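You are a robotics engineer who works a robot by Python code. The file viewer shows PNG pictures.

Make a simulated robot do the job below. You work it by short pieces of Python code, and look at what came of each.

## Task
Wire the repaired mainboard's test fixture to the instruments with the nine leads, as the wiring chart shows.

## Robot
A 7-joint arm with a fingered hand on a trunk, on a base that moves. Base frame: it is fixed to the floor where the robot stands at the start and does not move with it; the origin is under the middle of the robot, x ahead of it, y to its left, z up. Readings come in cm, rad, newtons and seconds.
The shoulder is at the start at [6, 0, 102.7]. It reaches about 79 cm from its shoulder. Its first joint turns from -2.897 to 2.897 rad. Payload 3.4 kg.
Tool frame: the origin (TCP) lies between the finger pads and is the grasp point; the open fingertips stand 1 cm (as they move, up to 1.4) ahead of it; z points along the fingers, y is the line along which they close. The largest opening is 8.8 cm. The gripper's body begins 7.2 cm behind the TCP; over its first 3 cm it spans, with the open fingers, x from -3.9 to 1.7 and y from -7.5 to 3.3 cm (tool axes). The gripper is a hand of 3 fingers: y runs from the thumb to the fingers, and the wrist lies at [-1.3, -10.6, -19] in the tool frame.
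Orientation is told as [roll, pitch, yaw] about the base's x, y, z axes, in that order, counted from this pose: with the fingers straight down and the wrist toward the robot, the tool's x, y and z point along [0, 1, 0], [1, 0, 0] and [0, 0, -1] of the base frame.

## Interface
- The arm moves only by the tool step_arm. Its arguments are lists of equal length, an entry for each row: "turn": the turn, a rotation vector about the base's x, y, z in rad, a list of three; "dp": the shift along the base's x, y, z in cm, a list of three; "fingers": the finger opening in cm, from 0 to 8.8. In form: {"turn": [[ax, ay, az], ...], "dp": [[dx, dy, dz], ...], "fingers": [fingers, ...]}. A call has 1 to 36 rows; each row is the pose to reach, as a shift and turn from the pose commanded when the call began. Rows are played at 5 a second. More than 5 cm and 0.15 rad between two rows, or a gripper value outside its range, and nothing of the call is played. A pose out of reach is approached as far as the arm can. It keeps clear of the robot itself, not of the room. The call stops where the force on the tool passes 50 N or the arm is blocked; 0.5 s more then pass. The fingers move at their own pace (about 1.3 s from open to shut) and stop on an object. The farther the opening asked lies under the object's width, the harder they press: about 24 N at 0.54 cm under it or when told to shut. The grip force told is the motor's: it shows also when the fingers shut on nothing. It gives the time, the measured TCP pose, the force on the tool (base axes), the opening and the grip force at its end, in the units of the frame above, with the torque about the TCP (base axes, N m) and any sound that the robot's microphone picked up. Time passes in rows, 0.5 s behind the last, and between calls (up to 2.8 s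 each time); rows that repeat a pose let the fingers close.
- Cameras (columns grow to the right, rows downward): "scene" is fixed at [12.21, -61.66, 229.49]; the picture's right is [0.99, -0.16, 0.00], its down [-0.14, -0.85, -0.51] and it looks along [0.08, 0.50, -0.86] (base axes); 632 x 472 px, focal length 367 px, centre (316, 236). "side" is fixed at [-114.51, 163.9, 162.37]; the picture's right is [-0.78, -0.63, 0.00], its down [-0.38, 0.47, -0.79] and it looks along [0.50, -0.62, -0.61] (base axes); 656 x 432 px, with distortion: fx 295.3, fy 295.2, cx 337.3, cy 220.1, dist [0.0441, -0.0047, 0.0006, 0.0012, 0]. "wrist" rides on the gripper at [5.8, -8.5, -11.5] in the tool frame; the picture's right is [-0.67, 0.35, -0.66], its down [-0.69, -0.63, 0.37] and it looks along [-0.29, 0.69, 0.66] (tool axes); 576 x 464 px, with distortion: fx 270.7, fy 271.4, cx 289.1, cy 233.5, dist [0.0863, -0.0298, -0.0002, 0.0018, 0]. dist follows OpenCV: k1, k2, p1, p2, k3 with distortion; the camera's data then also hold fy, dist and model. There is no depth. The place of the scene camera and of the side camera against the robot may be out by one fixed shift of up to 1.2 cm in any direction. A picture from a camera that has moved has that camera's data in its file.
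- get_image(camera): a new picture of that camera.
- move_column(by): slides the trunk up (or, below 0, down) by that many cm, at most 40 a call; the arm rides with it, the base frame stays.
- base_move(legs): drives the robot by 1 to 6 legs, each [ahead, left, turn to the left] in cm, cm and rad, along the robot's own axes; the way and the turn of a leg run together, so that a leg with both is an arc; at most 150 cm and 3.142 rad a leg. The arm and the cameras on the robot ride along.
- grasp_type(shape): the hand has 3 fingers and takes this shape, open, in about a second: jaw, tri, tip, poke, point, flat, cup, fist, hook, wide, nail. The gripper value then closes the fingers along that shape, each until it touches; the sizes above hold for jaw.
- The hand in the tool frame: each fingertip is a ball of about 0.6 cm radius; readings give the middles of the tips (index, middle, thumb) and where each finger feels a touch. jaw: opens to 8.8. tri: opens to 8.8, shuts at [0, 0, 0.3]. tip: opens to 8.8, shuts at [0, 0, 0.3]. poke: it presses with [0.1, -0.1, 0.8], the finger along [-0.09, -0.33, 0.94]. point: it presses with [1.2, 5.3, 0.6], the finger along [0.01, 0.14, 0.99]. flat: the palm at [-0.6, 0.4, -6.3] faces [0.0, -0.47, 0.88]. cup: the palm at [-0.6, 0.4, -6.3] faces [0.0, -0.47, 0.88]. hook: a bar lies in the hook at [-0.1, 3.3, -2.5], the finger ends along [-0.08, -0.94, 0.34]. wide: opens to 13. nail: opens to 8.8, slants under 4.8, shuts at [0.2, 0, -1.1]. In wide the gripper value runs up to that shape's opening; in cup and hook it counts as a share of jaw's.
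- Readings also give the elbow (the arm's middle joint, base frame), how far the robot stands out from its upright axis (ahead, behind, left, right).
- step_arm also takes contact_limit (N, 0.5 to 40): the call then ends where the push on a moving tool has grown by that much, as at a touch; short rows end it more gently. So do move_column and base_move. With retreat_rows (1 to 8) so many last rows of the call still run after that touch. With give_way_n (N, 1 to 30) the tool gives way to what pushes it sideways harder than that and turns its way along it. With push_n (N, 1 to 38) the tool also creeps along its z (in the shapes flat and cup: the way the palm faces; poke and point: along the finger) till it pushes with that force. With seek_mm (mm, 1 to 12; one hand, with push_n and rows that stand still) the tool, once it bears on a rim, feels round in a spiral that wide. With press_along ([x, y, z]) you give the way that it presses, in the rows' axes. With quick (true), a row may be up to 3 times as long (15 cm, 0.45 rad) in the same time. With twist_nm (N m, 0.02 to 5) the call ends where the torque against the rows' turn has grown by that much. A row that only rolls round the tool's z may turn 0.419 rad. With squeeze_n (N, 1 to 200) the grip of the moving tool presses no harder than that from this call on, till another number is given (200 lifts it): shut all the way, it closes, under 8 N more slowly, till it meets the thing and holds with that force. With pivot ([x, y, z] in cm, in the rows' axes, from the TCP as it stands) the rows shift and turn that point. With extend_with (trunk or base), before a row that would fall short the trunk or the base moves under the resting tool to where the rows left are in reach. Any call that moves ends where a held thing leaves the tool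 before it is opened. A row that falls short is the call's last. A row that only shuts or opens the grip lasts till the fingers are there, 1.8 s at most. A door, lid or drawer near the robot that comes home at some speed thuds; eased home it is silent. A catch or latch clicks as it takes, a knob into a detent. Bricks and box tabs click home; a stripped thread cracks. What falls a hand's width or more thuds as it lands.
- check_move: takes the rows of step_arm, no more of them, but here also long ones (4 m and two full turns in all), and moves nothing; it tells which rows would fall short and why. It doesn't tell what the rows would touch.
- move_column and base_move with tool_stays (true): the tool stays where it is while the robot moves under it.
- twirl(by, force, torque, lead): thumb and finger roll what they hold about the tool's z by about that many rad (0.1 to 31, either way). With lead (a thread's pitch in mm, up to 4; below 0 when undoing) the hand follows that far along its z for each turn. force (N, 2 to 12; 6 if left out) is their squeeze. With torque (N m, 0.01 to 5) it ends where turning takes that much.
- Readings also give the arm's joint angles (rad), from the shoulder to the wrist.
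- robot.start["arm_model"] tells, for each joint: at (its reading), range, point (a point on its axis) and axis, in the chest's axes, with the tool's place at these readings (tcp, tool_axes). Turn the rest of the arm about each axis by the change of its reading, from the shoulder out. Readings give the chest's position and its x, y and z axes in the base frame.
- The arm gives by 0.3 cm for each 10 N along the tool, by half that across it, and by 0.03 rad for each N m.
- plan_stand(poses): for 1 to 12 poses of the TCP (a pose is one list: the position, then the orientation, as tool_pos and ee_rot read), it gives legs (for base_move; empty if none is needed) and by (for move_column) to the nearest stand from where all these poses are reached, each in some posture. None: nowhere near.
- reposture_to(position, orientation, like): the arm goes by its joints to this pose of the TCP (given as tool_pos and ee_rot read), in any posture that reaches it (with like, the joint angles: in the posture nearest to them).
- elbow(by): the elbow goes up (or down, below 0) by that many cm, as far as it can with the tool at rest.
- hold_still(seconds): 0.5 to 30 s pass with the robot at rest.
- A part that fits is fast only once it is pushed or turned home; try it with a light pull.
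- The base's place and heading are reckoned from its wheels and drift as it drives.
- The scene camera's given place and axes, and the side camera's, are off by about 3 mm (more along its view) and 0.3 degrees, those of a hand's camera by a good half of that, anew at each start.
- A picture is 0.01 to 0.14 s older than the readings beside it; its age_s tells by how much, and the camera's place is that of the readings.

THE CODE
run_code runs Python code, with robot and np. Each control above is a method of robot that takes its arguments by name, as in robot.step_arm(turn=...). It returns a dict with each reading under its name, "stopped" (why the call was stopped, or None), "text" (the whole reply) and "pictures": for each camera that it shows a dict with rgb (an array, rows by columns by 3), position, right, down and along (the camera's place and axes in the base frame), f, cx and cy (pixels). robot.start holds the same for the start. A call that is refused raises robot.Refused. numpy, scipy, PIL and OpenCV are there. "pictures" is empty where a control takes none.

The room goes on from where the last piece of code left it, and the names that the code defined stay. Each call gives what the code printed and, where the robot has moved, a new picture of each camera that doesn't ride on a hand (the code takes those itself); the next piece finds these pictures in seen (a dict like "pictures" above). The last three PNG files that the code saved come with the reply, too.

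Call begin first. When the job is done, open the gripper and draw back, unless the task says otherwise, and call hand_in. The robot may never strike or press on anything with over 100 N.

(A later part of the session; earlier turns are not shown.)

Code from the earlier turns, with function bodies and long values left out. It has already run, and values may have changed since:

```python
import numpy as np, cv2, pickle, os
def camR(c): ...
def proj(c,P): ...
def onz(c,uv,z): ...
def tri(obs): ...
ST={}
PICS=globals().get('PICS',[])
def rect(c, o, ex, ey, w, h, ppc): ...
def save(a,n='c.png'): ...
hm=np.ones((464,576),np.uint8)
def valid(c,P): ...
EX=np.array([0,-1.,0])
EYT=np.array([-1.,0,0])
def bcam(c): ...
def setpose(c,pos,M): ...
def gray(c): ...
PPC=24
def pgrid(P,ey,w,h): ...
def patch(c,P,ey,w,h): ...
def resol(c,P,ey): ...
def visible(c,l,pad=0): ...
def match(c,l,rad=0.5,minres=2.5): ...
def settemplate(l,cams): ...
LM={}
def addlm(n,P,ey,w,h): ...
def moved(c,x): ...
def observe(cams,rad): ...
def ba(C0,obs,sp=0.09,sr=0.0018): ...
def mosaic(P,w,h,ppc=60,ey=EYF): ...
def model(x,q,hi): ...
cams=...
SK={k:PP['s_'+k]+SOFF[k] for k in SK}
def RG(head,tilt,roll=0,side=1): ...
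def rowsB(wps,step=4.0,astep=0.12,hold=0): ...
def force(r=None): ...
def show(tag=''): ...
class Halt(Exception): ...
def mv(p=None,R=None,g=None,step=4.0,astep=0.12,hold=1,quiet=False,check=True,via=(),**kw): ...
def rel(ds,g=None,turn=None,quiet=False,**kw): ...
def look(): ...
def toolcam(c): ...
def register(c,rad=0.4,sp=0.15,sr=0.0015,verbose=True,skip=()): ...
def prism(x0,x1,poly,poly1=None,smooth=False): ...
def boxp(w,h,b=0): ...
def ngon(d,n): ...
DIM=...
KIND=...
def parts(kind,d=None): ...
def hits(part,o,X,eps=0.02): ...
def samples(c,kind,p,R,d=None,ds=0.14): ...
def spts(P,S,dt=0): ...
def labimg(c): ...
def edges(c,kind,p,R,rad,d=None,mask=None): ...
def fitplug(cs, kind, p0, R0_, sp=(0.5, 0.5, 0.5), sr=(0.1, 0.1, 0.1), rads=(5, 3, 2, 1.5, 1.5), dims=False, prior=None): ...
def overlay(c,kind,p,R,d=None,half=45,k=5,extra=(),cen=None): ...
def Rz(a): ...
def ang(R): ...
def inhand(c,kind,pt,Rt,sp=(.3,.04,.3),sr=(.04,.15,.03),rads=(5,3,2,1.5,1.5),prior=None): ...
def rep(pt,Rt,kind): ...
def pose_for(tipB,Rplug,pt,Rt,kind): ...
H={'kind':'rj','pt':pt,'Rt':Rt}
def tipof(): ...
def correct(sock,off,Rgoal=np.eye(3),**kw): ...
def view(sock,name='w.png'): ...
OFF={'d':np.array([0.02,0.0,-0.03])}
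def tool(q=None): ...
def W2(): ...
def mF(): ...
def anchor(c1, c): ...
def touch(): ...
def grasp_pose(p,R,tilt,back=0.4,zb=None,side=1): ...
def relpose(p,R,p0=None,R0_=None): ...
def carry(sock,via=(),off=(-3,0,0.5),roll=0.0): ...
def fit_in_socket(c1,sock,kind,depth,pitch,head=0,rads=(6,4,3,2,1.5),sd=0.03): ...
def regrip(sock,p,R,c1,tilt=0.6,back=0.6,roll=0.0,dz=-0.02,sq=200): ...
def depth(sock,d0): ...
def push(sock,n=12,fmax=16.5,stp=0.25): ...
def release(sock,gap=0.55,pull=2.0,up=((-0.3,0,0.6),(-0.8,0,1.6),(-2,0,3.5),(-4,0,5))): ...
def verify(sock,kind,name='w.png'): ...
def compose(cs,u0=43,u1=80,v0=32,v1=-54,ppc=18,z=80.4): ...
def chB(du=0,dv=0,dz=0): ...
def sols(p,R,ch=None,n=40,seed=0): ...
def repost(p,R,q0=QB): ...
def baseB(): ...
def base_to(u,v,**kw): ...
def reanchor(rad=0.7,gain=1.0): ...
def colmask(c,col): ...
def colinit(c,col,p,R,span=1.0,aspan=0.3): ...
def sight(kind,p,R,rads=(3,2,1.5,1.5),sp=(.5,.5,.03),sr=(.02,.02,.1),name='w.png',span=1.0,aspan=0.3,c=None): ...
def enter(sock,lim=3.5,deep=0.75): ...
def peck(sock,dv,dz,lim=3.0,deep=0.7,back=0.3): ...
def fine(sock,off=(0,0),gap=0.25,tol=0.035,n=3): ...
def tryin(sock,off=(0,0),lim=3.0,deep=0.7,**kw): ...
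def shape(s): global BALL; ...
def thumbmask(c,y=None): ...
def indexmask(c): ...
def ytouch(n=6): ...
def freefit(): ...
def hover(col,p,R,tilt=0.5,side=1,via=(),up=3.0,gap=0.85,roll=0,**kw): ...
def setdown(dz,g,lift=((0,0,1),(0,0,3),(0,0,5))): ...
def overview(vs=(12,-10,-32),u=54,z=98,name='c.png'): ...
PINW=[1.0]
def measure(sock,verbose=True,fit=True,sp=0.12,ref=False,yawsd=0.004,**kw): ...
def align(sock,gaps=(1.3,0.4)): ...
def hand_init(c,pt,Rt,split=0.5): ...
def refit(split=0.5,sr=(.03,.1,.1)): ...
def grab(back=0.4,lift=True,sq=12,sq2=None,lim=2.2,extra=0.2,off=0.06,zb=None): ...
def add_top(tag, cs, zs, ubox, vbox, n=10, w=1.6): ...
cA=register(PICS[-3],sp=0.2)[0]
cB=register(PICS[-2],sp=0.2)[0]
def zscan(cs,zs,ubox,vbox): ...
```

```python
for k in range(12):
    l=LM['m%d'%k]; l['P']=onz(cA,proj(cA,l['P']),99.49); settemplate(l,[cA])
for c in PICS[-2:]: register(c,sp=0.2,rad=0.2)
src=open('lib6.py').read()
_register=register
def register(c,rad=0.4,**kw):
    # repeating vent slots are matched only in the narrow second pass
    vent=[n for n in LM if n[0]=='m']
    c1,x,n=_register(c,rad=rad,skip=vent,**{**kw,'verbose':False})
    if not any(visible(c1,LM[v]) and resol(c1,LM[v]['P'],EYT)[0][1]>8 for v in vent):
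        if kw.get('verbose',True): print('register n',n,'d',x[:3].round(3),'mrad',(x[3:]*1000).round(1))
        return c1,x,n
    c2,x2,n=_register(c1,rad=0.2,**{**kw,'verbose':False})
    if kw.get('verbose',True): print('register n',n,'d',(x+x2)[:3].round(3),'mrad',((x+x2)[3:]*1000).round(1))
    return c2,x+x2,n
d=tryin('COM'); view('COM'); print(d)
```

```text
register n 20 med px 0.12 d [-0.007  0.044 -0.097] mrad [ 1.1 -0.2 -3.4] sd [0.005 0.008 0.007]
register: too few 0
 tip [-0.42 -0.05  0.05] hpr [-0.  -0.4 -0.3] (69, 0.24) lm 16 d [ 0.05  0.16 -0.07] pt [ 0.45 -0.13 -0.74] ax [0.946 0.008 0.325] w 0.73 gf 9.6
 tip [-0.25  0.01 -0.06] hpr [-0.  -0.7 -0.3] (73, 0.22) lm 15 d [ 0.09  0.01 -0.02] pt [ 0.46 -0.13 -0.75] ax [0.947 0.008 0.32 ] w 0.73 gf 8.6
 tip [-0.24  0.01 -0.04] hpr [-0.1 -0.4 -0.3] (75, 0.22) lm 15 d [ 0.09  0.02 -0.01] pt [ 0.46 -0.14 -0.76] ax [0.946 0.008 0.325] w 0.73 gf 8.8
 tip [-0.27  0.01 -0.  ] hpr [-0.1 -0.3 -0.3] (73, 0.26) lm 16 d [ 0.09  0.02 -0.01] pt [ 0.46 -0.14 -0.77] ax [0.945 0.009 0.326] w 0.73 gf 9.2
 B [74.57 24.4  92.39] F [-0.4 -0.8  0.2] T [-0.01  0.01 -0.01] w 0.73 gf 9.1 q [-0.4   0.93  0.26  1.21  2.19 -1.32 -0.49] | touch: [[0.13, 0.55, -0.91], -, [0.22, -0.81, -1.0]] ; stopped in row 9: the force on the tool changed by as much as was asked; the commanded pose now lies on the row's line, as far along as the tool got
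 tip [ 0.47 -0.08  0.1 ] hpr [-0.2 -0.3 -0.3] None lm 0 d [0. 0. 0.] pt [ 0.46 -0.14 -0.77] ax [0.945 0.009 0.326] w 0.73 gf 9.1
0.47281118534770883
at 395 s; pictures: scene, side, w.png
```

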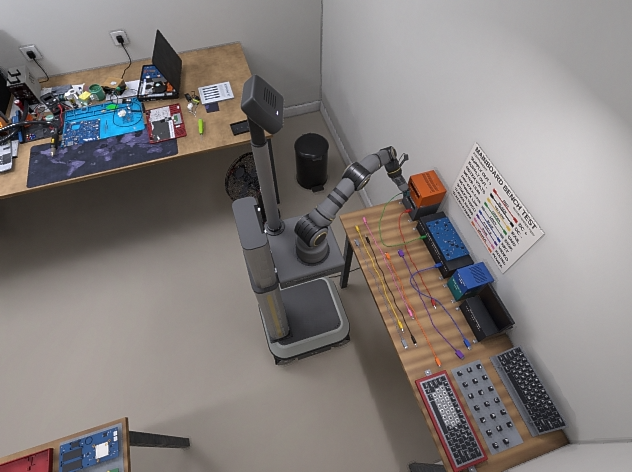

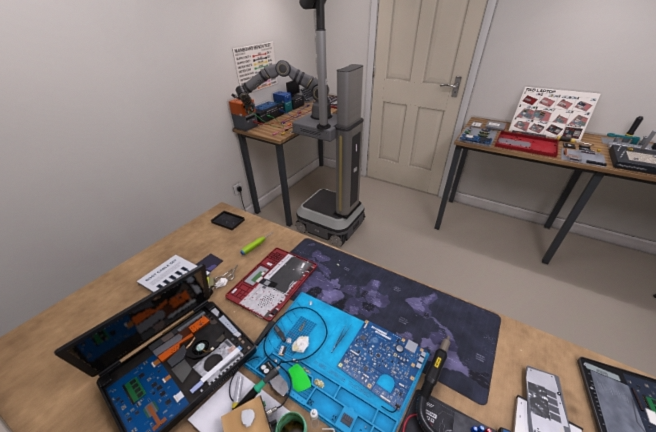

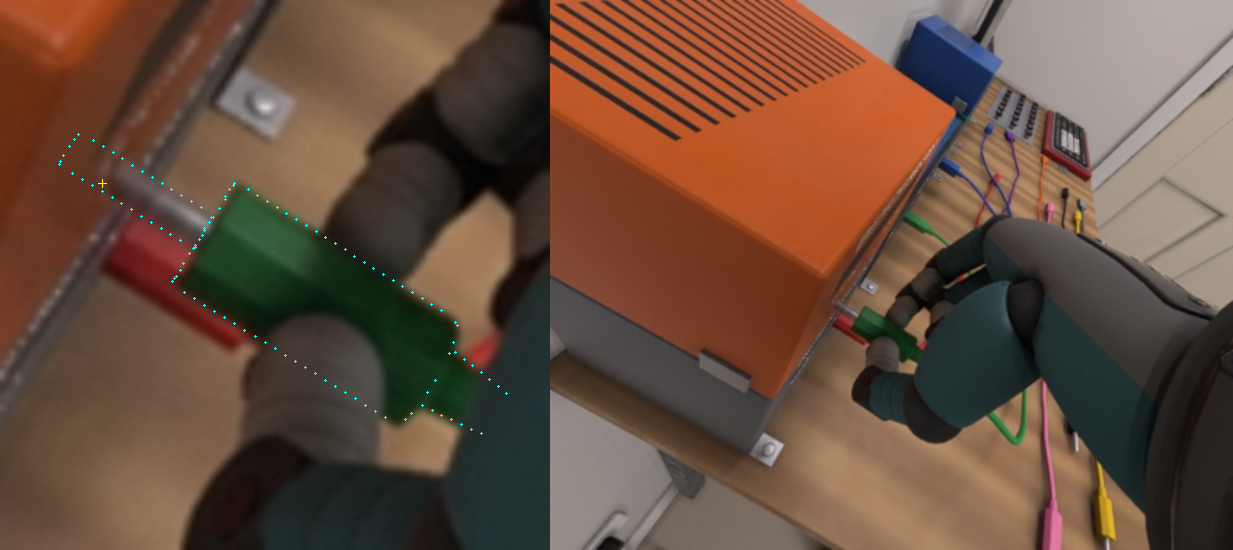

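```python
def register(c,rad=0.4,**kw):
    vent=[n for n in LM if n[0]=='m']; vb=kw.pop('verbose',True)
    c1,x,n=_register(c,rad=rad,skip=vent,verbose=False,**kw)
    if n<3 and 'd' in H:
        x=np.r_[H['d'],0,0,0]; c1=setpose(c,c['position']+x[:3],camR(c)); c1['TP']=c['TP']+x[:3]
    if any(visible(c1,LM[v]) and resol(c1,LM[v]['P'],EYT)[0][1]>8 for v in vent):
        c1,x2,n=_register(c1,rad=0.25,verbose=False,**kw); x=x+x2
    if vb: print('register n',n,'d',x[:3].round(3),'mrad',(x[3:]*1000).round(1))
    return c1,x,n
def push(sock,n=12,fmax=17.5,stp=0.25):
    k=H['kind']; snapped=False; after=0
    for i in range(n):
        f=mF(); lat=np.clip(f[1:]*0.015,-0.05,0.05)*(np.abs(f[1:])>1.2)
        r=rel([[stp/2,lat[0],lat[1]]]+[[stp,lat[0],lat[1]]]*3,contact_limit=10,quiet=True)
        after+=snapped; snapped|='heard' in r['text']
        print(' F',mF().round(1),r.get('touch'),[l for l in r['text'].split('\n') if 'heard' in l],r['stopped'] or '',end='')
        measure(sock,sp=0.12,sr=(.01,.05,.02)); d=(H['tip']-SK[sock])[0]
        if snapped: stp=0.13
        if r['stopped'] or -mF()[0]>fmax or after>=1: break
    view(sock); H['snapped']=snapped; return snapped
H['d']=np.array([0.09,0.05,-0.03])
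rel([[0,0,0]],squeeze_n=200,quiet=True); push('COM')
```

```text
F [-4.1 -0.8 -0.5] [[0.07, 0.52, -0.69], None, [0.19, -0.68, -0.78]] []  tip [0.52 0.06 0.09] hpr [-0.1 -1.3 -0.3] (61, 0.18) lm 11 d [ 0.06  0.13 -0.06] pt [ 0.41 -0.14 -0.78] ax [0.951 0.009 0.309] w 0.55 gf 24.0
 F [-2.8 -0.8 -0.8] [[0.03, 0.49, -0.66], None, [0.2, -0.7, -0.79]] []  tip [0.95 0.39 0.  ] hpr [ 0.1 -1.2 -0.2] (58, 0.32) lm 7 d [ 0.14  0.47 -0.01] pt [ 0.41 -0.13 -0.77] ax [0.951 0.009 0.31 ] w 0.55 gf 24.2
 F [-4.8 -1.1 -0.4] [[0.05, 0.48, -0.74], None, [0.18, -0.69, -0.84]] []  tip [1.11 0.42 0.14] hpr [ 0.  -1.5 -0.1] (57, 0.21) lm 0 d [ 0.14  0.47 -0.01] pt [ 0.4  -0.13 -0.78] ax [0.952 0.009 0.304] w 0.55 gf 23.9
 F [-7.6 -1.1 -0.8] [[0.22, 0.46, -0.86], None, [0.16, -0.75, -0.87]] []  tip [1.06 0.6  0.04] hpr [-0.1 -0.5 -0.2] (52, 0.26) lm 8 d [ 0.14  0.67 -0.  ] pt [ 0.3  -0.12 -0.84] ax [0.946 0.01  0.323] w 0.55 gf 23.8
 F [-9.8 -2.1 -0.6] [[0.28, 0.48, -0.8], None, [-0.01, -0.64, -0.87]] []  tip [1.15 0.6  0.01] hpr [-0.2  0.5 -0.2] (53, 0.22) lm 6 d [ 0.08  0.77 -0.02] pt [ 0.22 -0.12 -0.84] ax [0.941 0.01  0.339] w 0.53 gf 24.2
 F [-9.1 -1.5  0.2] [[0.26, 0.49, -0.79], None, [0.08, -0.71, -0.93]] ['heard: snap']  tip [1.36 0.63 0.01] hpr [-0.2 -0.1 -0.1] (41, 0.29) lm 8 d [ 0.06  0.85 -0.  ] pt [ 0.14 -0.11 -0.83] ax [0.944 0.01  0.329] w 0.53 gf 24.1
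 F [-8.9 -1.   0. ] [[0.3, 0.51, -0.8], None, [0.08, -0.76, -0.91]] []  tip [1.59 0.69 0.08] hpr [-0.1 -1.2  0. ] (24, 0.16) lm 8 d [0.01 0.76 0.04] pt [ 0.26 -0.11 -0.79] ax [0.95  0.01  0.312] w 0.57 gf 23.7
at 403 s; pictures: scene, side, w.png
```

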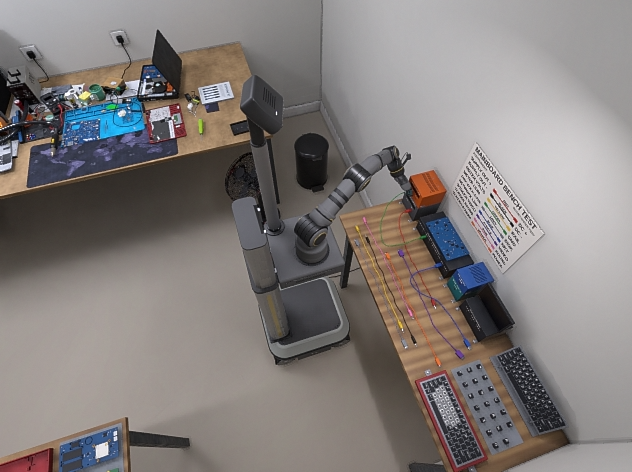

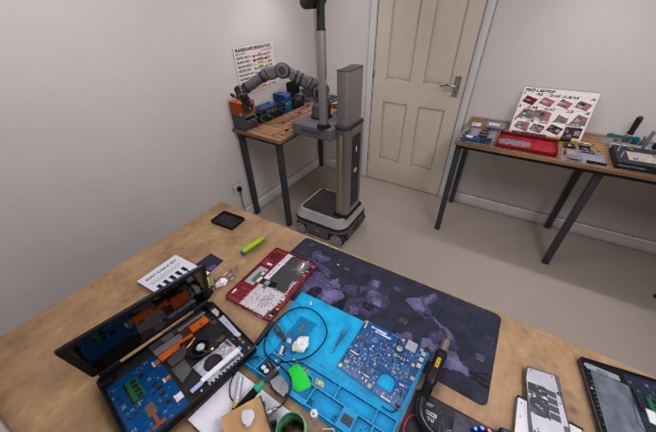

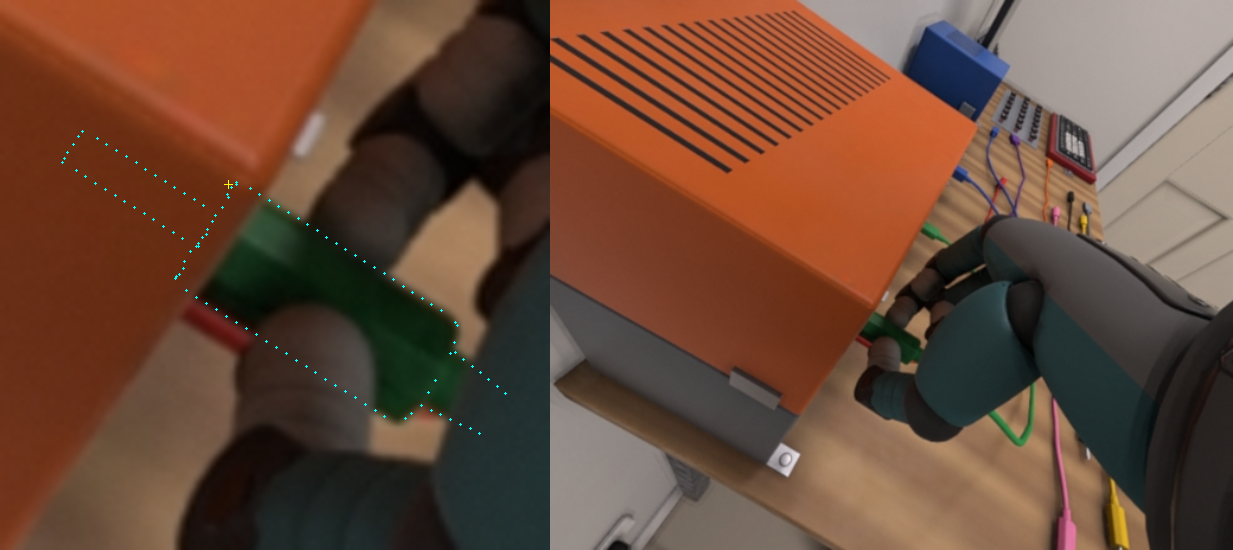

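```python
def register(c,rad=0.4,**kw):
    vent=[n for n in LM if n[0]=='m']; vb=kw.pop('verbose',True)
    c1,x,n=_register(c,rad=rad,skip=vent,verbose=False,**kw)
    if n>=8: OFF['good']=0.5*OFF.get('good',x[:3])+0.5*x[:3]
    if n<3:
        x=np.r_[OFF.get('good',np.zeros(3)),0,0,0]; c1=setpose(c,c['position']+x[:3],camR(c)); c1['TP']=c['TP']+x[:3]
    if any(visible(c1,LM[v]) and resol(c1,LM[v]['P'],EYT)[0][1]>8 for v in vent):
        c2,x2,n2=_register(c1,rad=0.25,verbose=False,**kw)
        if n2>=3 and np.abs(x2[:3]).max()<0.22: c1,x,n=c2,x+x2,n2
    if vb: print('register n',n,'d',x[:3].round(3),'mrad',(x[3:]*1000).round(1))
    return c1,x,n
def seat(f=13):
    for i in range(4):
        if -mF()[0]>f: break
        rel([[0.07,0,0],[0.14,0,0],[0.14,0,0],[0.14,0,0]],quiet=True); print(' seat',mF().round(1))
def release(sock,gap=0.55,pull=2.0,up=((-0.3,0,0.6),(-0.8,0,1.6),(-2,0,3.5),(-4,0,5))):
    k=H['kind']
    for i in range(8):
        f=mF()[0]
        if f>pull: break
        rel([[-np.clip((pull+0.6-f)*0.035,0.06,0.35),0,0]]*3,quiet=True)
    print(' pull test',mF().round(1),ST['r'].get('heard'))
    rel([[0.12,0,0],[0.25,0,0],[0.25,0,0]],quiet=True)
    rel([[0,0,0],[-0.08,0,0],[-0.08,0,0],[-0.08,0,0]],g=DIM[k][1]+gap)
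    rel(up,contact_limit=6)
    LM['s_'+sock]['off']=True
def verify(sock,col,name='w.png'):
    kind=KIND[col]; H['col']=col; c=look(); c1,x,n=register(c); c1['pmask']=hm
    R=np.eye(3); p=SK[sock]-[DIM[kind][0]/2,0,0]; PINW[0]=0
    p2,R,d,q=fitplug([c1],kind,p,R,sp=(.3,.02,.02),sr=(.02,.01,.01),rads=(3,2,1.5)); PINW[0]=1
    print(' gap to the front',round(p[0]-p2[0],2),q); o=overlay(c1,kind,p,np.eye(3),half=46,k=6)
    if name: save(np.hstack([o,cv2.resize(c['rgb'],(685,552))]),name)
    return o
seat(); release('COM',gap=0.9)
mv([65,20,101],RG(0.5,0.55),hold=2); verify('COM','green')
c=look()
mv([62,-2,100],RG(0.6,0.15),step=5,quiet=True); save(compose([c,look()]))
```

```text
seat [-13.1  -1.1  -1.8]
 pull test [ 2.4 -0.9 -1.1] None
 B [75.69 24.39 92.25] F [-0.1  0.2 -0.2] T [-0.04 -0.02  0.  ] w 2.1 gf 0.0 q [-0.39  0.98  0.26  1.13  2.18 -1.34 -0.53] | mean force: [-0.13, 0.03, 0.05]
 B [71.79 24.34 97.29] F [0.3 0.7 0.2] T [-0.01 -0.01  0.01] w 2.1 gf 0.0 q [-0.38  0.75  0.3   1.36  2.21 -1.37 -0.49] | 
 B [ 64.91  19.99 101.08] F [-0.4  0.1 -0.1] T [ 0.03 -0.01 -0.02] w 2.1 gf 0.1 q [-0.25  0.11  0.3   2.23  1.88 -0.74 -0.38] | mean force: [-0.06, -0.09, -0.32]
register n 31 d [ 0.089  0.074 -0.04 ] mrad [ 1.3  0.7 -0.4]
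 gap to the front -0.0 (78, 0.32)
at 415 s; pictures: scene, side, w.png, c.png
```

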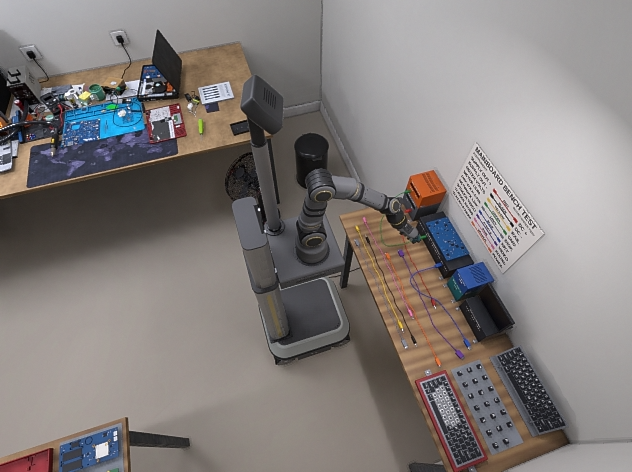

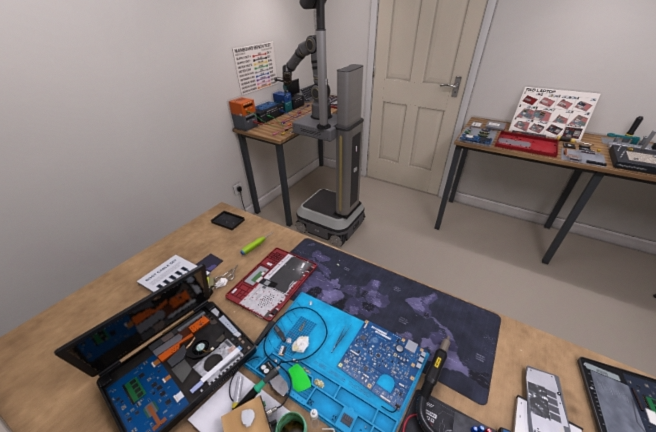

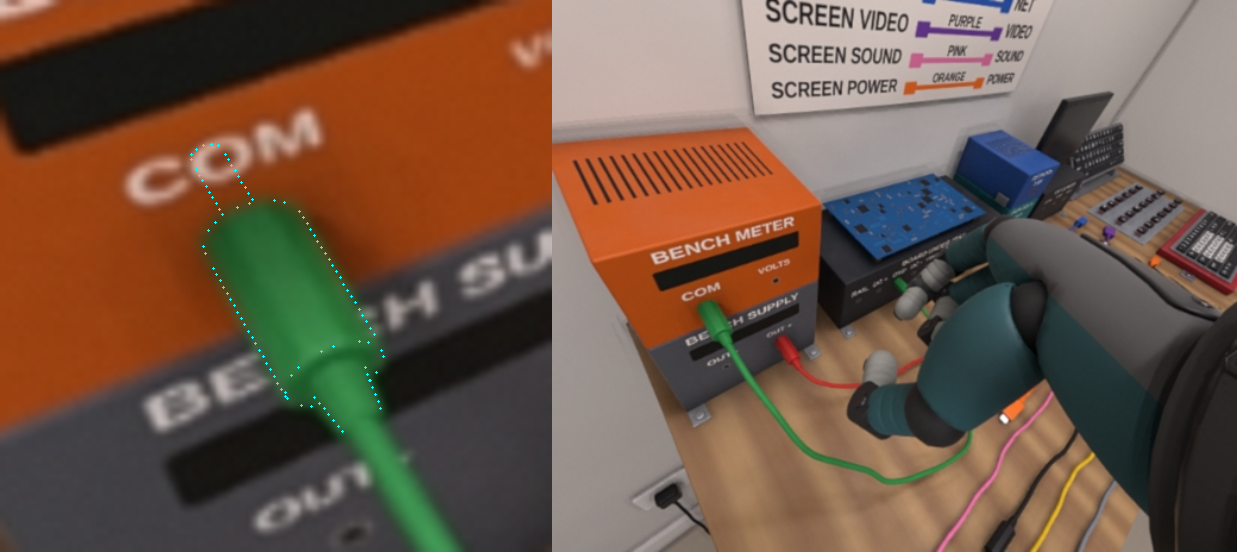

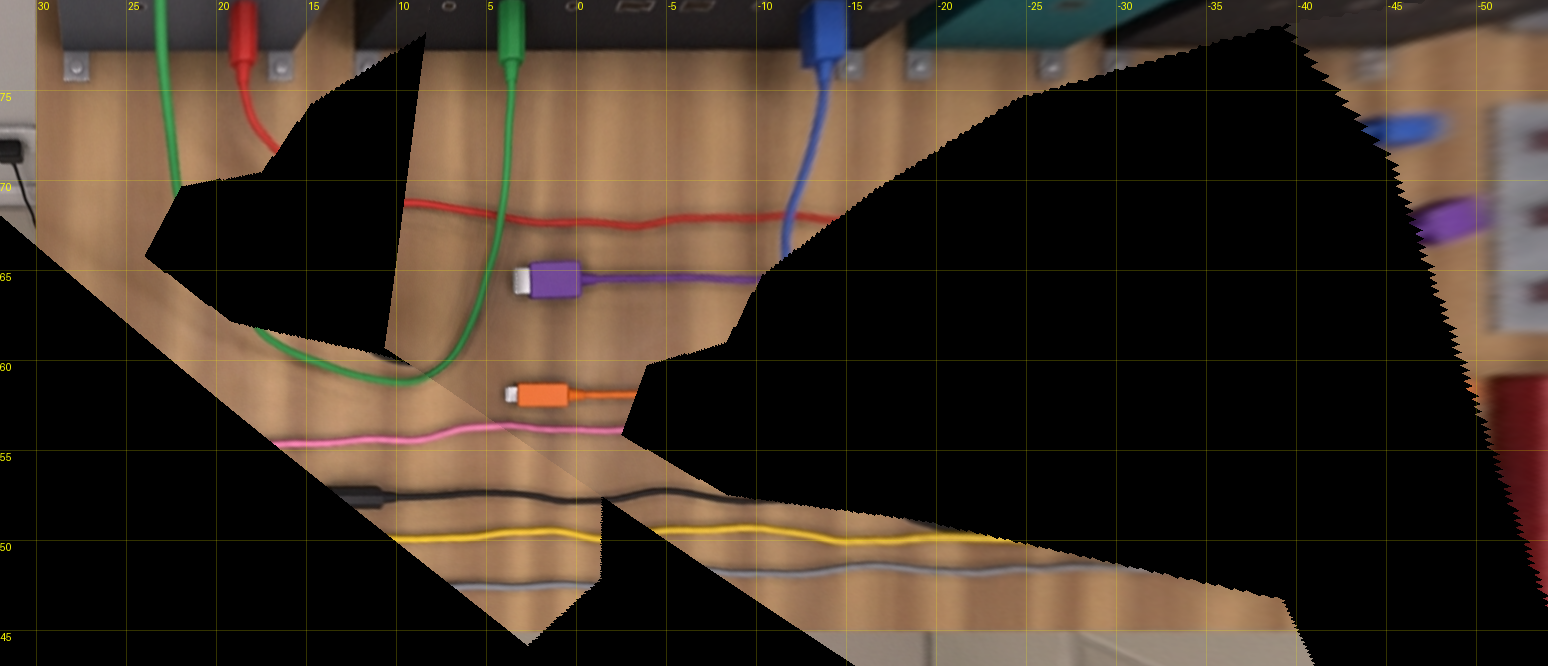

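```python
shape('tip'); rel([[0,0,0]],g=2.0,quiet=True)
base_to(19,0)
mv([63,-20,94],RG(0.8,0.3),step=5,hold=2); reanchor(0.8)
hover('red',[68,-24.7],np.radians(-97),tilt=0.05,side=-1,gap=0.6)
```

```text
B [ 63.51  -9.68 100.01] F [ 0.2 -0.3 -0.2] T [-0.03 -0.03  0.  ] w 2.1 gf 0.0 q [ 0.09  0.   -0.03  2.28  2.21 -0.48 -1.47] | 
 base (array([19.422, -0.077]), np.float64(0.0034483692648961395))
 B [ 63.06 -20.11  94.08] F [ 0.1 -0.2  0.5] T [ 0.01  0.03 -0.01] w 2.1 gf 0.0 q [ 0.82  0.26  0.22  2.25  1.99  0.11 -1.71] | mean force: [0.48, -0.12, -0.14]
register n 20 d [-0.094  0.036 -0.113] mrad [ 0.3  2.3 -2.3]
 B [ 67.7  -27.3   83.86] F [-0.3 -0.1  0.1] T [ 0.    0.   -0.02] w 1.86 gf 0.2 q [ 0.9   0.8   0.25  1.74  1.2   0.17 -1.82] | mean force: [0.77, 0.19, -0.28]
 plug [ 67.4  -24.7   80.61] hpr [-98.    0.   -0.1] (86, 0.24)
at 423 s; pictures: scene, side, w.png
```

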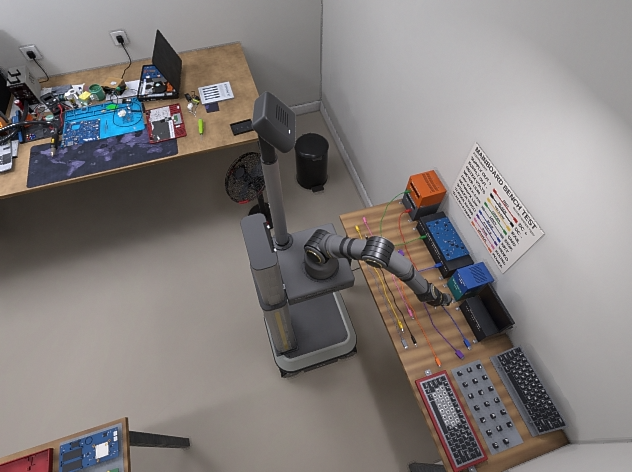

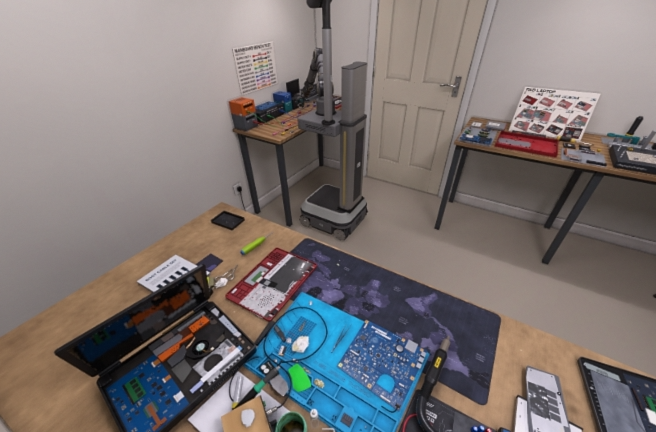

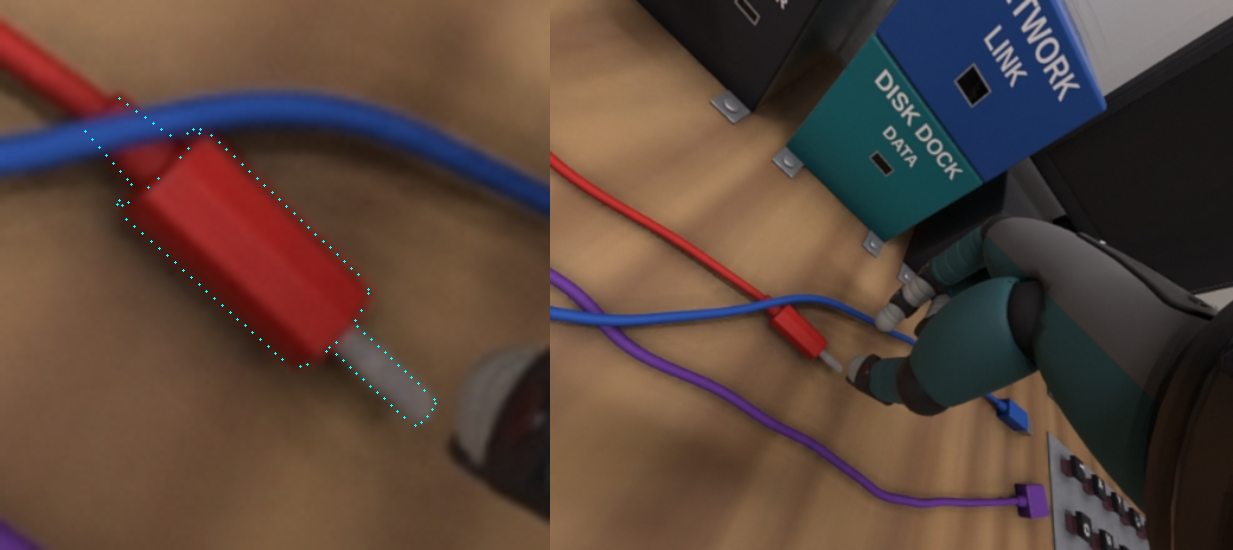

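```python
grab(back=-0.3,sq=9,lift=False)
p0,R0_=tool()
rel([[0,0,0.4],[0,0,0.9]],quiet=True)
mv([60.6,-24.0,p0[2]+0.9],R0_,step=1.0,contact_limit=3)
setdown(1.1,2.0,lift=((0,0,1),(0,0,3),(0,0,6)))
mv([62,-30,92],RG(1.0,0.1),quiet=True); c=look(); save(compose([c]))
```

```text
B [ 67.33 -24.88  80.9 ] F [0.3 0.1 1.4] T [ 0.02 -0.03  0.  ] w 1.91 gf 0.0 q [ 1.21  0.98  0.66  1.8   1.14 -0.13 -1.99] | touch: [[0.2, 1.56, 1.01], -, -] ; stopped in row 11: the force on the tool changed by as much as was asked; the commanded pose now lies on the row's line, as far along as the tool got
 B [ 67.23 -24.98  81.  ] F [-0.3  0.1 -0.4] T [-0.05  0.04  0.03] w 0.81 gf 9.1 q [ 1.21  0.97  0.66  1.8   1.14 -0.12 -1.99] | mean force: [-0.22, -0.18, 0.28] ; touch: [[-0.01, 0.62, 0.31], -, [0.01, -0.65, 0.42]]
 B [ 60.54 -23.9   81.91] F [ 0.7  0.9 -0.4] T [ 0.    0.03 -0.01] w 0.81 gf 9.6 q [ 1.56  0.98  0.87  2.07  0.89 -0.24 -1.92] | touch: [[0.01, 0.59, 0.32], -, [-0.04, -0.69, 0.38]]
 B [ 60.52 -24.06  81.09] F [ 0.5 -0.3  1.3] T [0.   0.   0.01] w 0.81 gf 9.3 q [ 1.56  1.02  0.87  2.06  0.85 -0.25 -1.92] | touch: [[0.08, 0.61, 0.29], -, [0.0, -0.73, 0.31]] ; stopped in row 4: the force on the tool changed by as much as was asked; the commanded pose now lies on the row's line, as far along as the tool got
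at 439 s; pictures: scene, side, w.png, c.png
```

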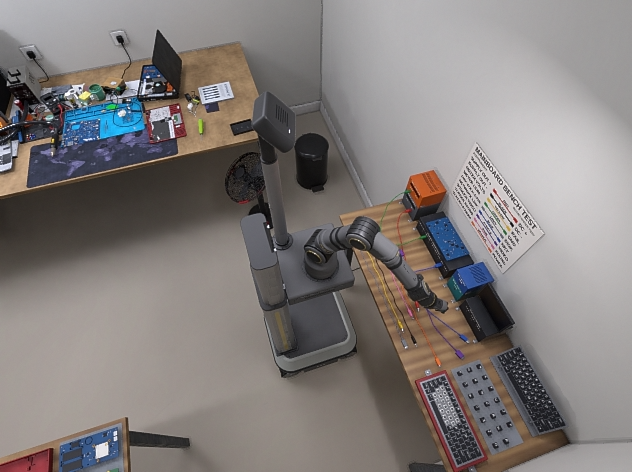

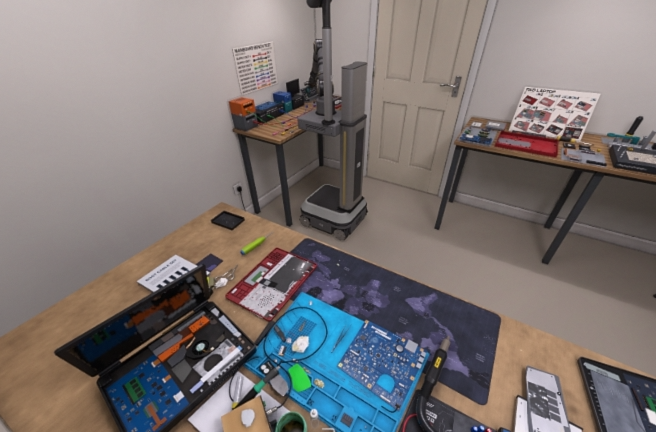

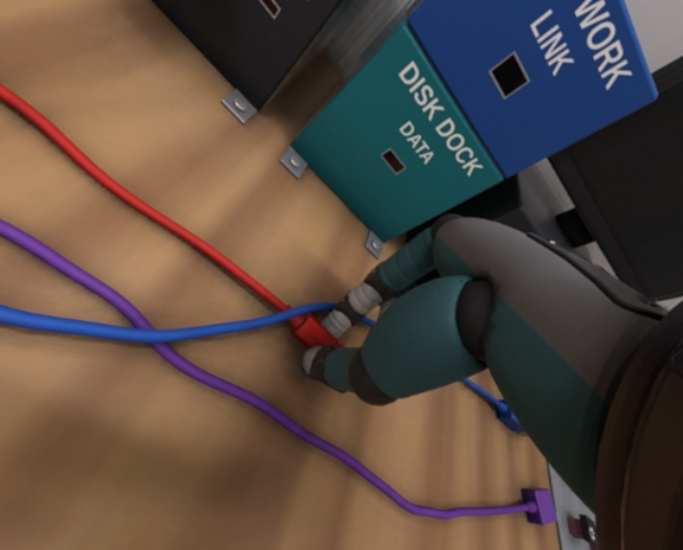

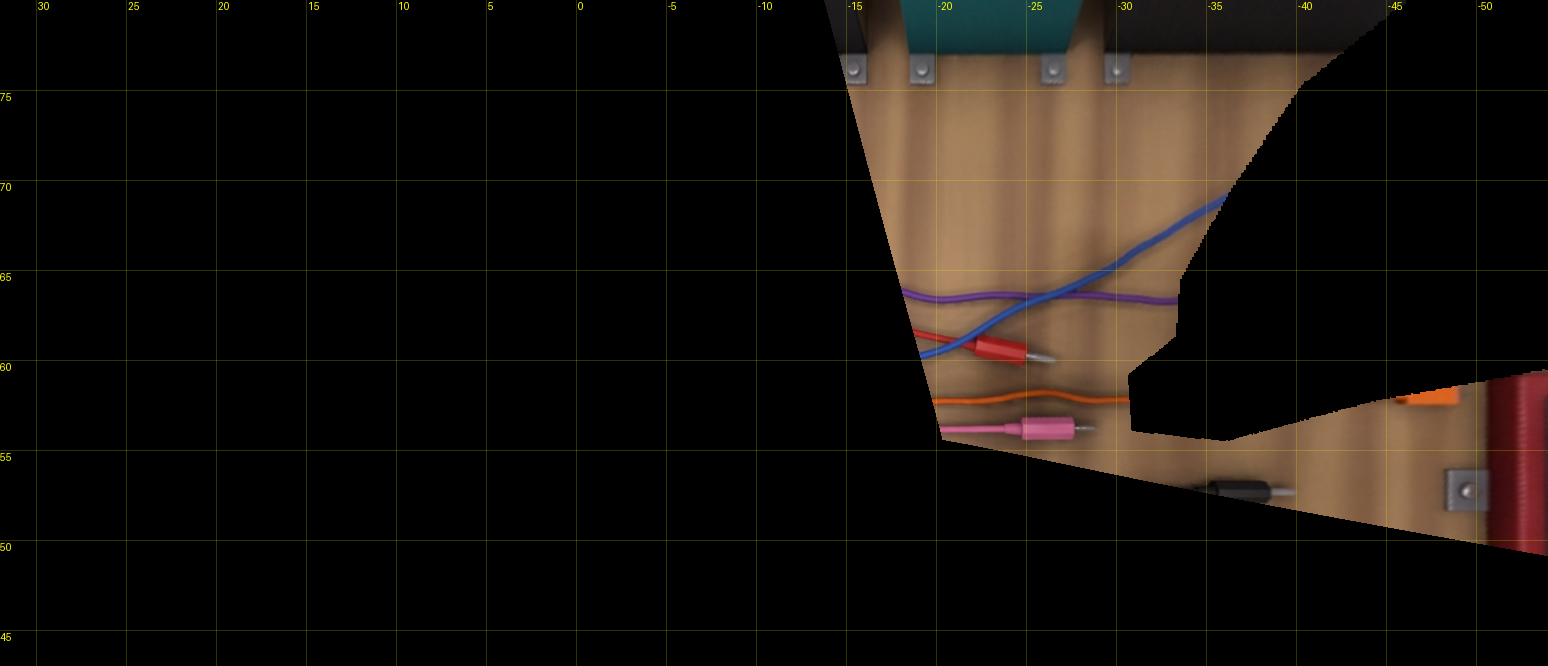

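```python
mv([62,-36,94],RG(1.2,0.1),g=2.2,quiet=True)
base_to(19,-13)
c=reanchor(0.8); save(compose([c])); show()
```

```text
B [ 61.52 -49.17  94.01] F [-0.7  1.   0.6] T [ 0.02 -0.02 -0.01] w 2.27 gf 0.0 q [ 0.94  0.6   0.    1.66  0.88  0.53 -1.23] | 
 base (array([ 18.595, -12.686]), np.float64(0.0030394949472849486))
register n 10 d [ 0.115 -0.174  0.017] mrad [-2.1 -1.3  0.7]
 B [ 61.63 -49.35  94.03] F [-0.7  1.   0.6] T [ 0.02 -0.02 -0.01] w 2.27 gf 0.0 q [ 0.94  0.6   0.    1.66  0.88  0.53 -1.23] |
at 441 s; pictures: scene, side, c.png
```

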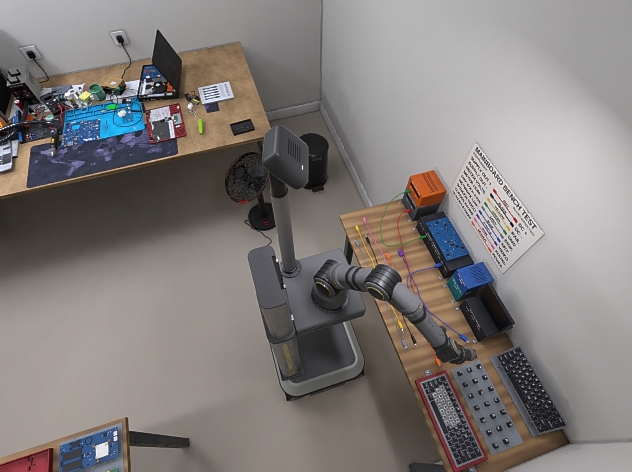

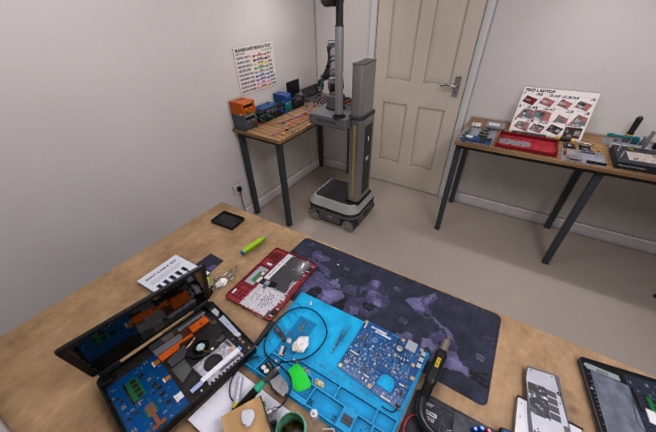

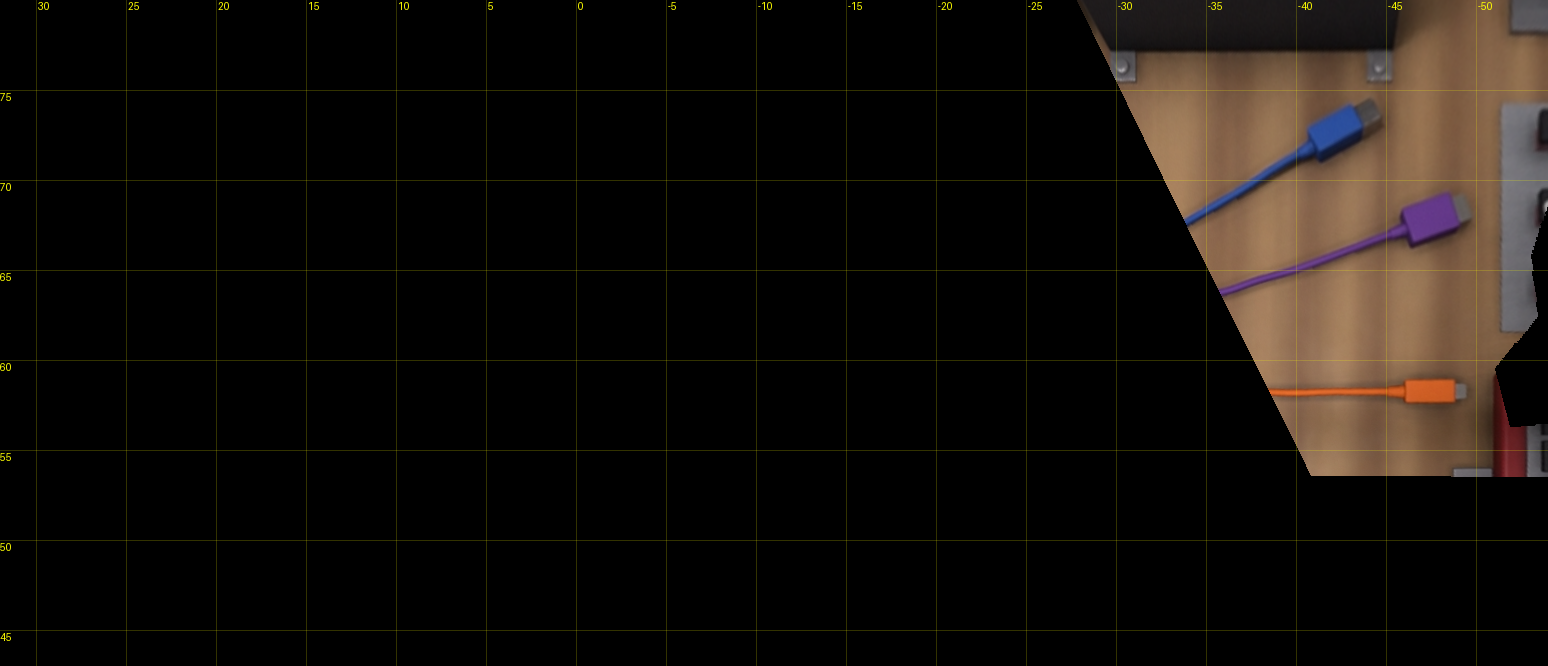

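```python
H.update(col='blue',tilt=0.35,side=-1,roll=0)
sight('rj',[72.6,-42.1,80.61],Rz(np.radians(-60)),name=None)
pB,RB=H['p'].copy(),H['R'].copy()
pg,Rg=grasp_pose(pB,RB,0.35,back=0.5,side=-1)
mv(pg+[-2,0,8],Rg,g=2.3,quiet=True)
mv(pg+[0,0,3],Rg,hold=2,contact_limit=3)
H['c']=look(); c1,x,n=register(H['c']); H['p']=pB-x[:3]*(n>4)
grab(back=0.5,sq=12)
```

```text
plug [ 72.39 -42.14  80.61] hpr [-60.6   0.3   0.5] (131, 0.19)
 B [ 72.11 -41.59  83.92] F [ 0.4 -0.1 -0.5] T [ 0.01 -0.03 -0.04] w 2.36 gf 0.0 q [ 0.97  0.97  0.39  1.5   0.79  0.33 -2.16] | mean force: [0.38, 0.11, -0.19]
register n 4 d [0.148 0.073 0.043] mrad [ 0.1 -0.2 -0.2]
 B [ 72.03 -41.65  80.87] F [0.3 0.3 1.3] T [ 0.   -0.04  0.  ] w 2.46 gf 0.0 q [ 0.98  1.06  0.42  1.47  0.78  0.28 -2.2 ] | touch: [[0.28, 2.0, 1.03], -, -] ; stopped in row 11: the force on the tool changed by as much as was asked; the commanded pose now lies on the row's line, as far along as the tool got
 B [ 72.21 -41.6   81.  ] F [-0.2 -0.9  0.7] T [0.06 0.01 0.05] w 1.1 gf 12.4 q [ 0.98  1.05  0.41  1.46  0.78  0.29 -2.19] | mean force: [0.11, 0.21, 0.18] ; touch: [[0.1, 0.66, 0.4], -, [0.1, -0.94, 0.22]]
 B [ 72.13 -41.48  83.75] F [-0.4  0.2 -0.4] T [ 0.03 -0.01  0.02] w 1.1 gf 12.1 q [ 0.96  0.96  0.38  1.5   0.78  0.32 -2.13] | mean force: [0.15, 0.02, -0.24] ; touch: [[0.14, 0.61, 0.35], -, [-0.04, -0.91, 0.25]]
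at 454 s; pictures: scene, side, w.png
```

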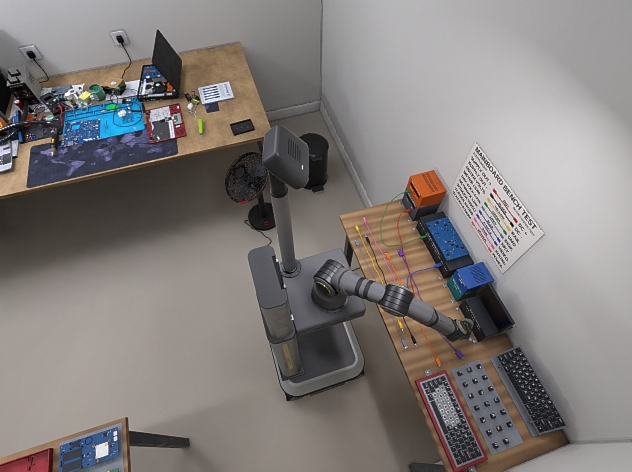

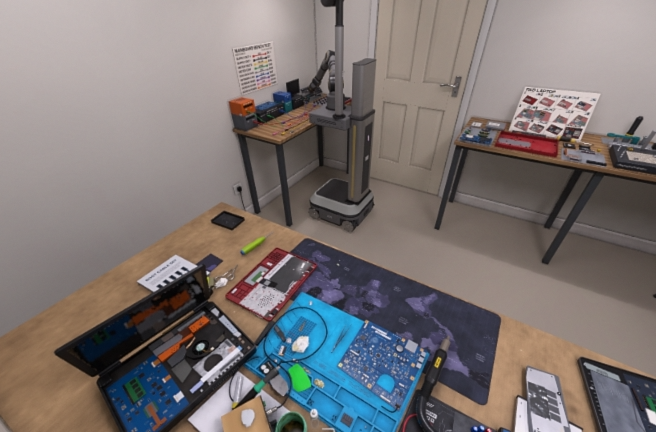

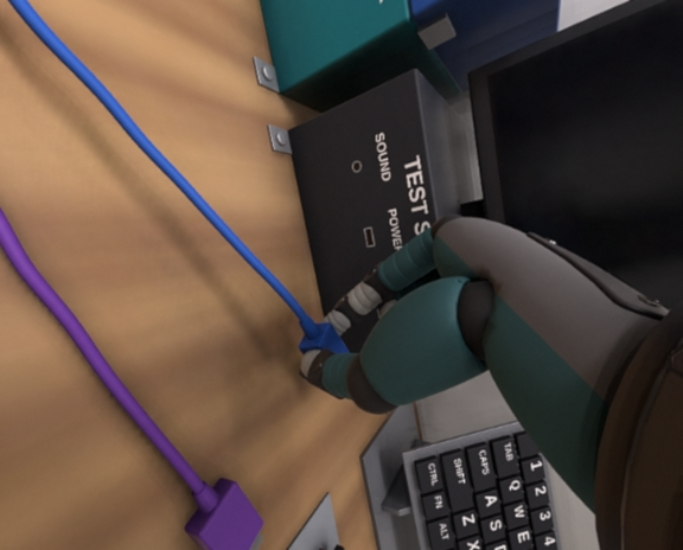

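```python
mv([70,-45,88],RG(-1.45,0.35,0,-1),step=1.5,contact_limit=3,quiet=True)
mv([71,-52.5,88],RG(-1.62,0.35,0,-1),step=1.5,contact_limit=3)
mv([72.3,-48.2,82.6],RG(-1.7,0.35,0,-1),step=1.5,contact_limit=3)
setdown(2.0,2.3,lift=((0,0,1),(-0.5,0,3),(-2,0,6)))
mv([63,-30,93],RG(1.0,0.1),quiet=True,step=5); c=look()
mv([63,-47,95],RG(1.0,0.1),quiet=True,step=5); save(compose([c,look()]))
```

```text
B [ 71.09 -52.6   88.04] F [ 0.9 -0.3 -0.5] T [ 0.01 -0.01  0.01] w 1.04 gf 11.4 q [ 0.72  0.92 -0.05  1.32  0.84  0.28 -1.55] | touch: [[0.08, 0.63, 0.32], -, [0.05, -0.85, 0.25]]
 B [ 72.16 -48.18  82.5 ] F [1.  0.1 0.1] T [-0.01  0.02  0.01] w 1.04 gf 12.2 q [ 0.71  1.    0.08  1.41  0.88  0.03 -1.56] | touch: [[0.06, 0.61, 0.36], -, [0.1, -0.94, 0.15]]
 B [ 72.13 -48.09  80.97] F [0.4 0.5 1.2] T [ 0.    0.02 -0.01] w 1.04 gf 11.8 q [ 0.75  1.04  0.14  1.39  0.86 -0.01 -1.57] | touch: [[0.12, 0.64, 0.33], -, [-0.03, -0.9, 0.22]] ; stopped in row 6: the force on the tool changed by as much as was asked; the commanded pose now lies on the row's line, as far along as the tool got
at 472 s; pictures: scene, side, c.png
```

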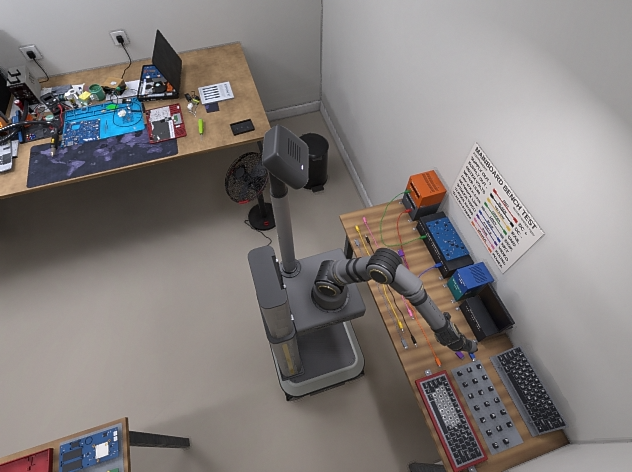

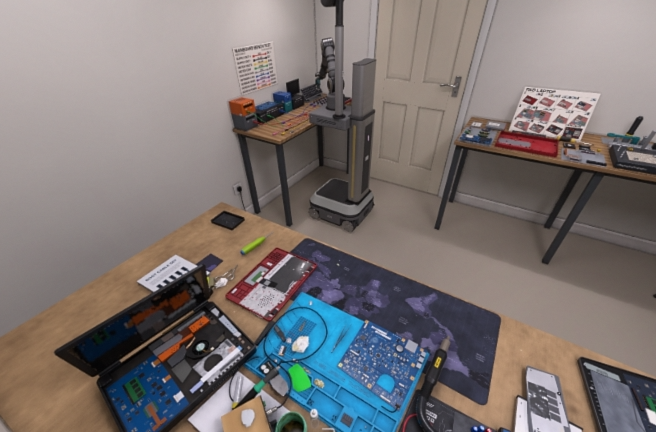

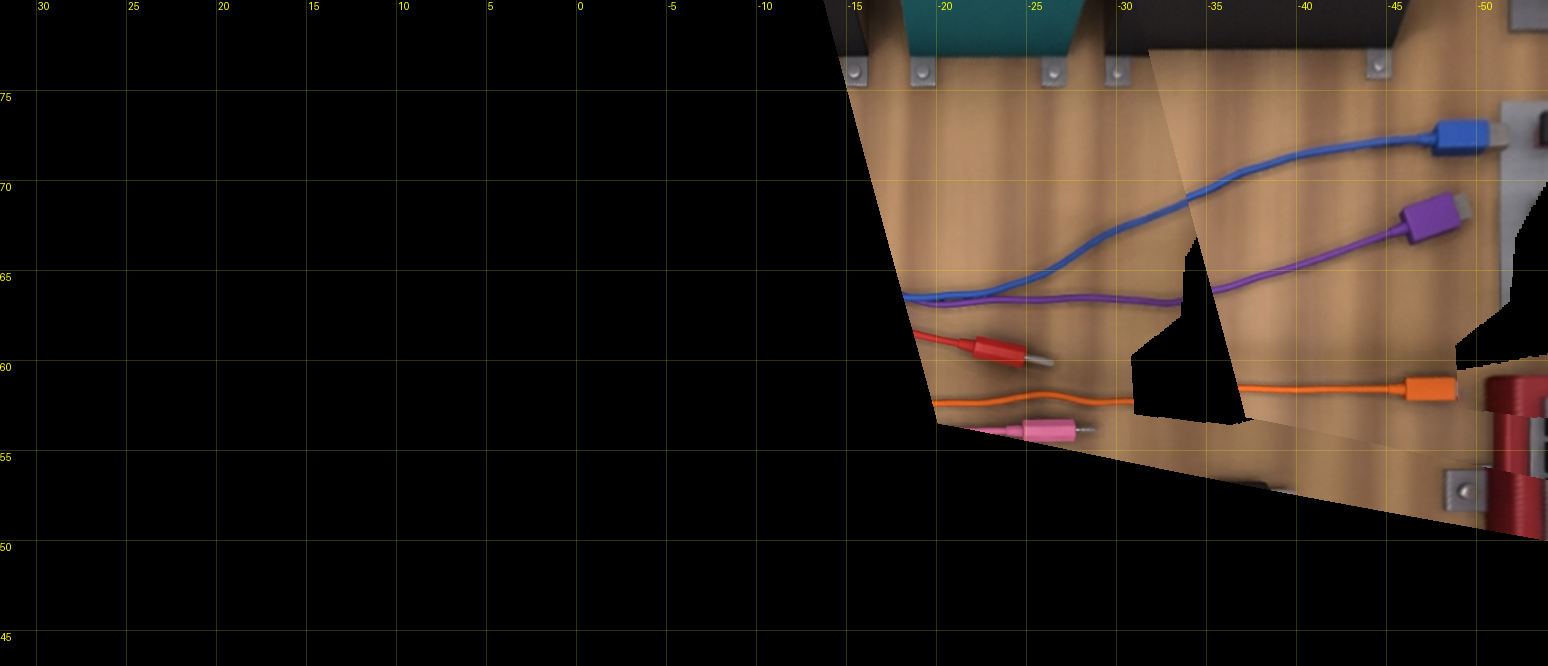

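```python
mv([60,-35,106],RG(0.5,0.3),step=5,quiet=True)
base_to(19,-2)
repost([60,-20,104],RG(-0.3,0.4),np.array([0.5,0.6,0.3,1.8,2.1,-1.0,-0.2]))
mv([62,-18,93],RG(0.1,0.5),hold=2,quiet=True); reanchor(0.8)
hover('red',[60.5,-23.6],np.radians(-101),tilt=0.58,roll=0.05,gap=0.75)
```

```text
B [ 60.25 -24.23 105.99] F [-0.1 -0.4 -0.3] T [ 0.03 -0.03  0.01] w 2.33 gf 0.1 q [-0.01 -0.15 -0.56  2.22 -0.44  0.37  0.96] | 
 base (array([19.358, -2.229]), np.float64(-0.00154440583207488))
repost q [ 0.48 -0.02  0.31  2.21  2.2  -0.91 -0.71] 0.0
 B [ 59.91 -20.09 103.97] F [0.1 0.6 0. ] T [ 0.    0.   -0.02] w 2.34 gf 0.1 q [ 0.17 -0.02  0.01  2.21  2.2  -0.91 -0.71] | 
register n 23 d [0.005 0.184 0.109] mrad [ 1.4 -1.1 -1.8]
 B [ 60.81 -21.29  84.19] F [ 0.3 -0.   0.2] T [ 0.    0.02 -0.02] w 2.21 gf 0.0 q [ 0.3   1.07  0.14  1.31  2.57 -1.49  0.48] | mean force: [0.39, 0.04, -0.55]
 plug [ 60.45 -23.49  80.62] hpr [-102.3    0.     0. ] (59, 0.13)
at 484 s; pictures: scene, side, w.png
```

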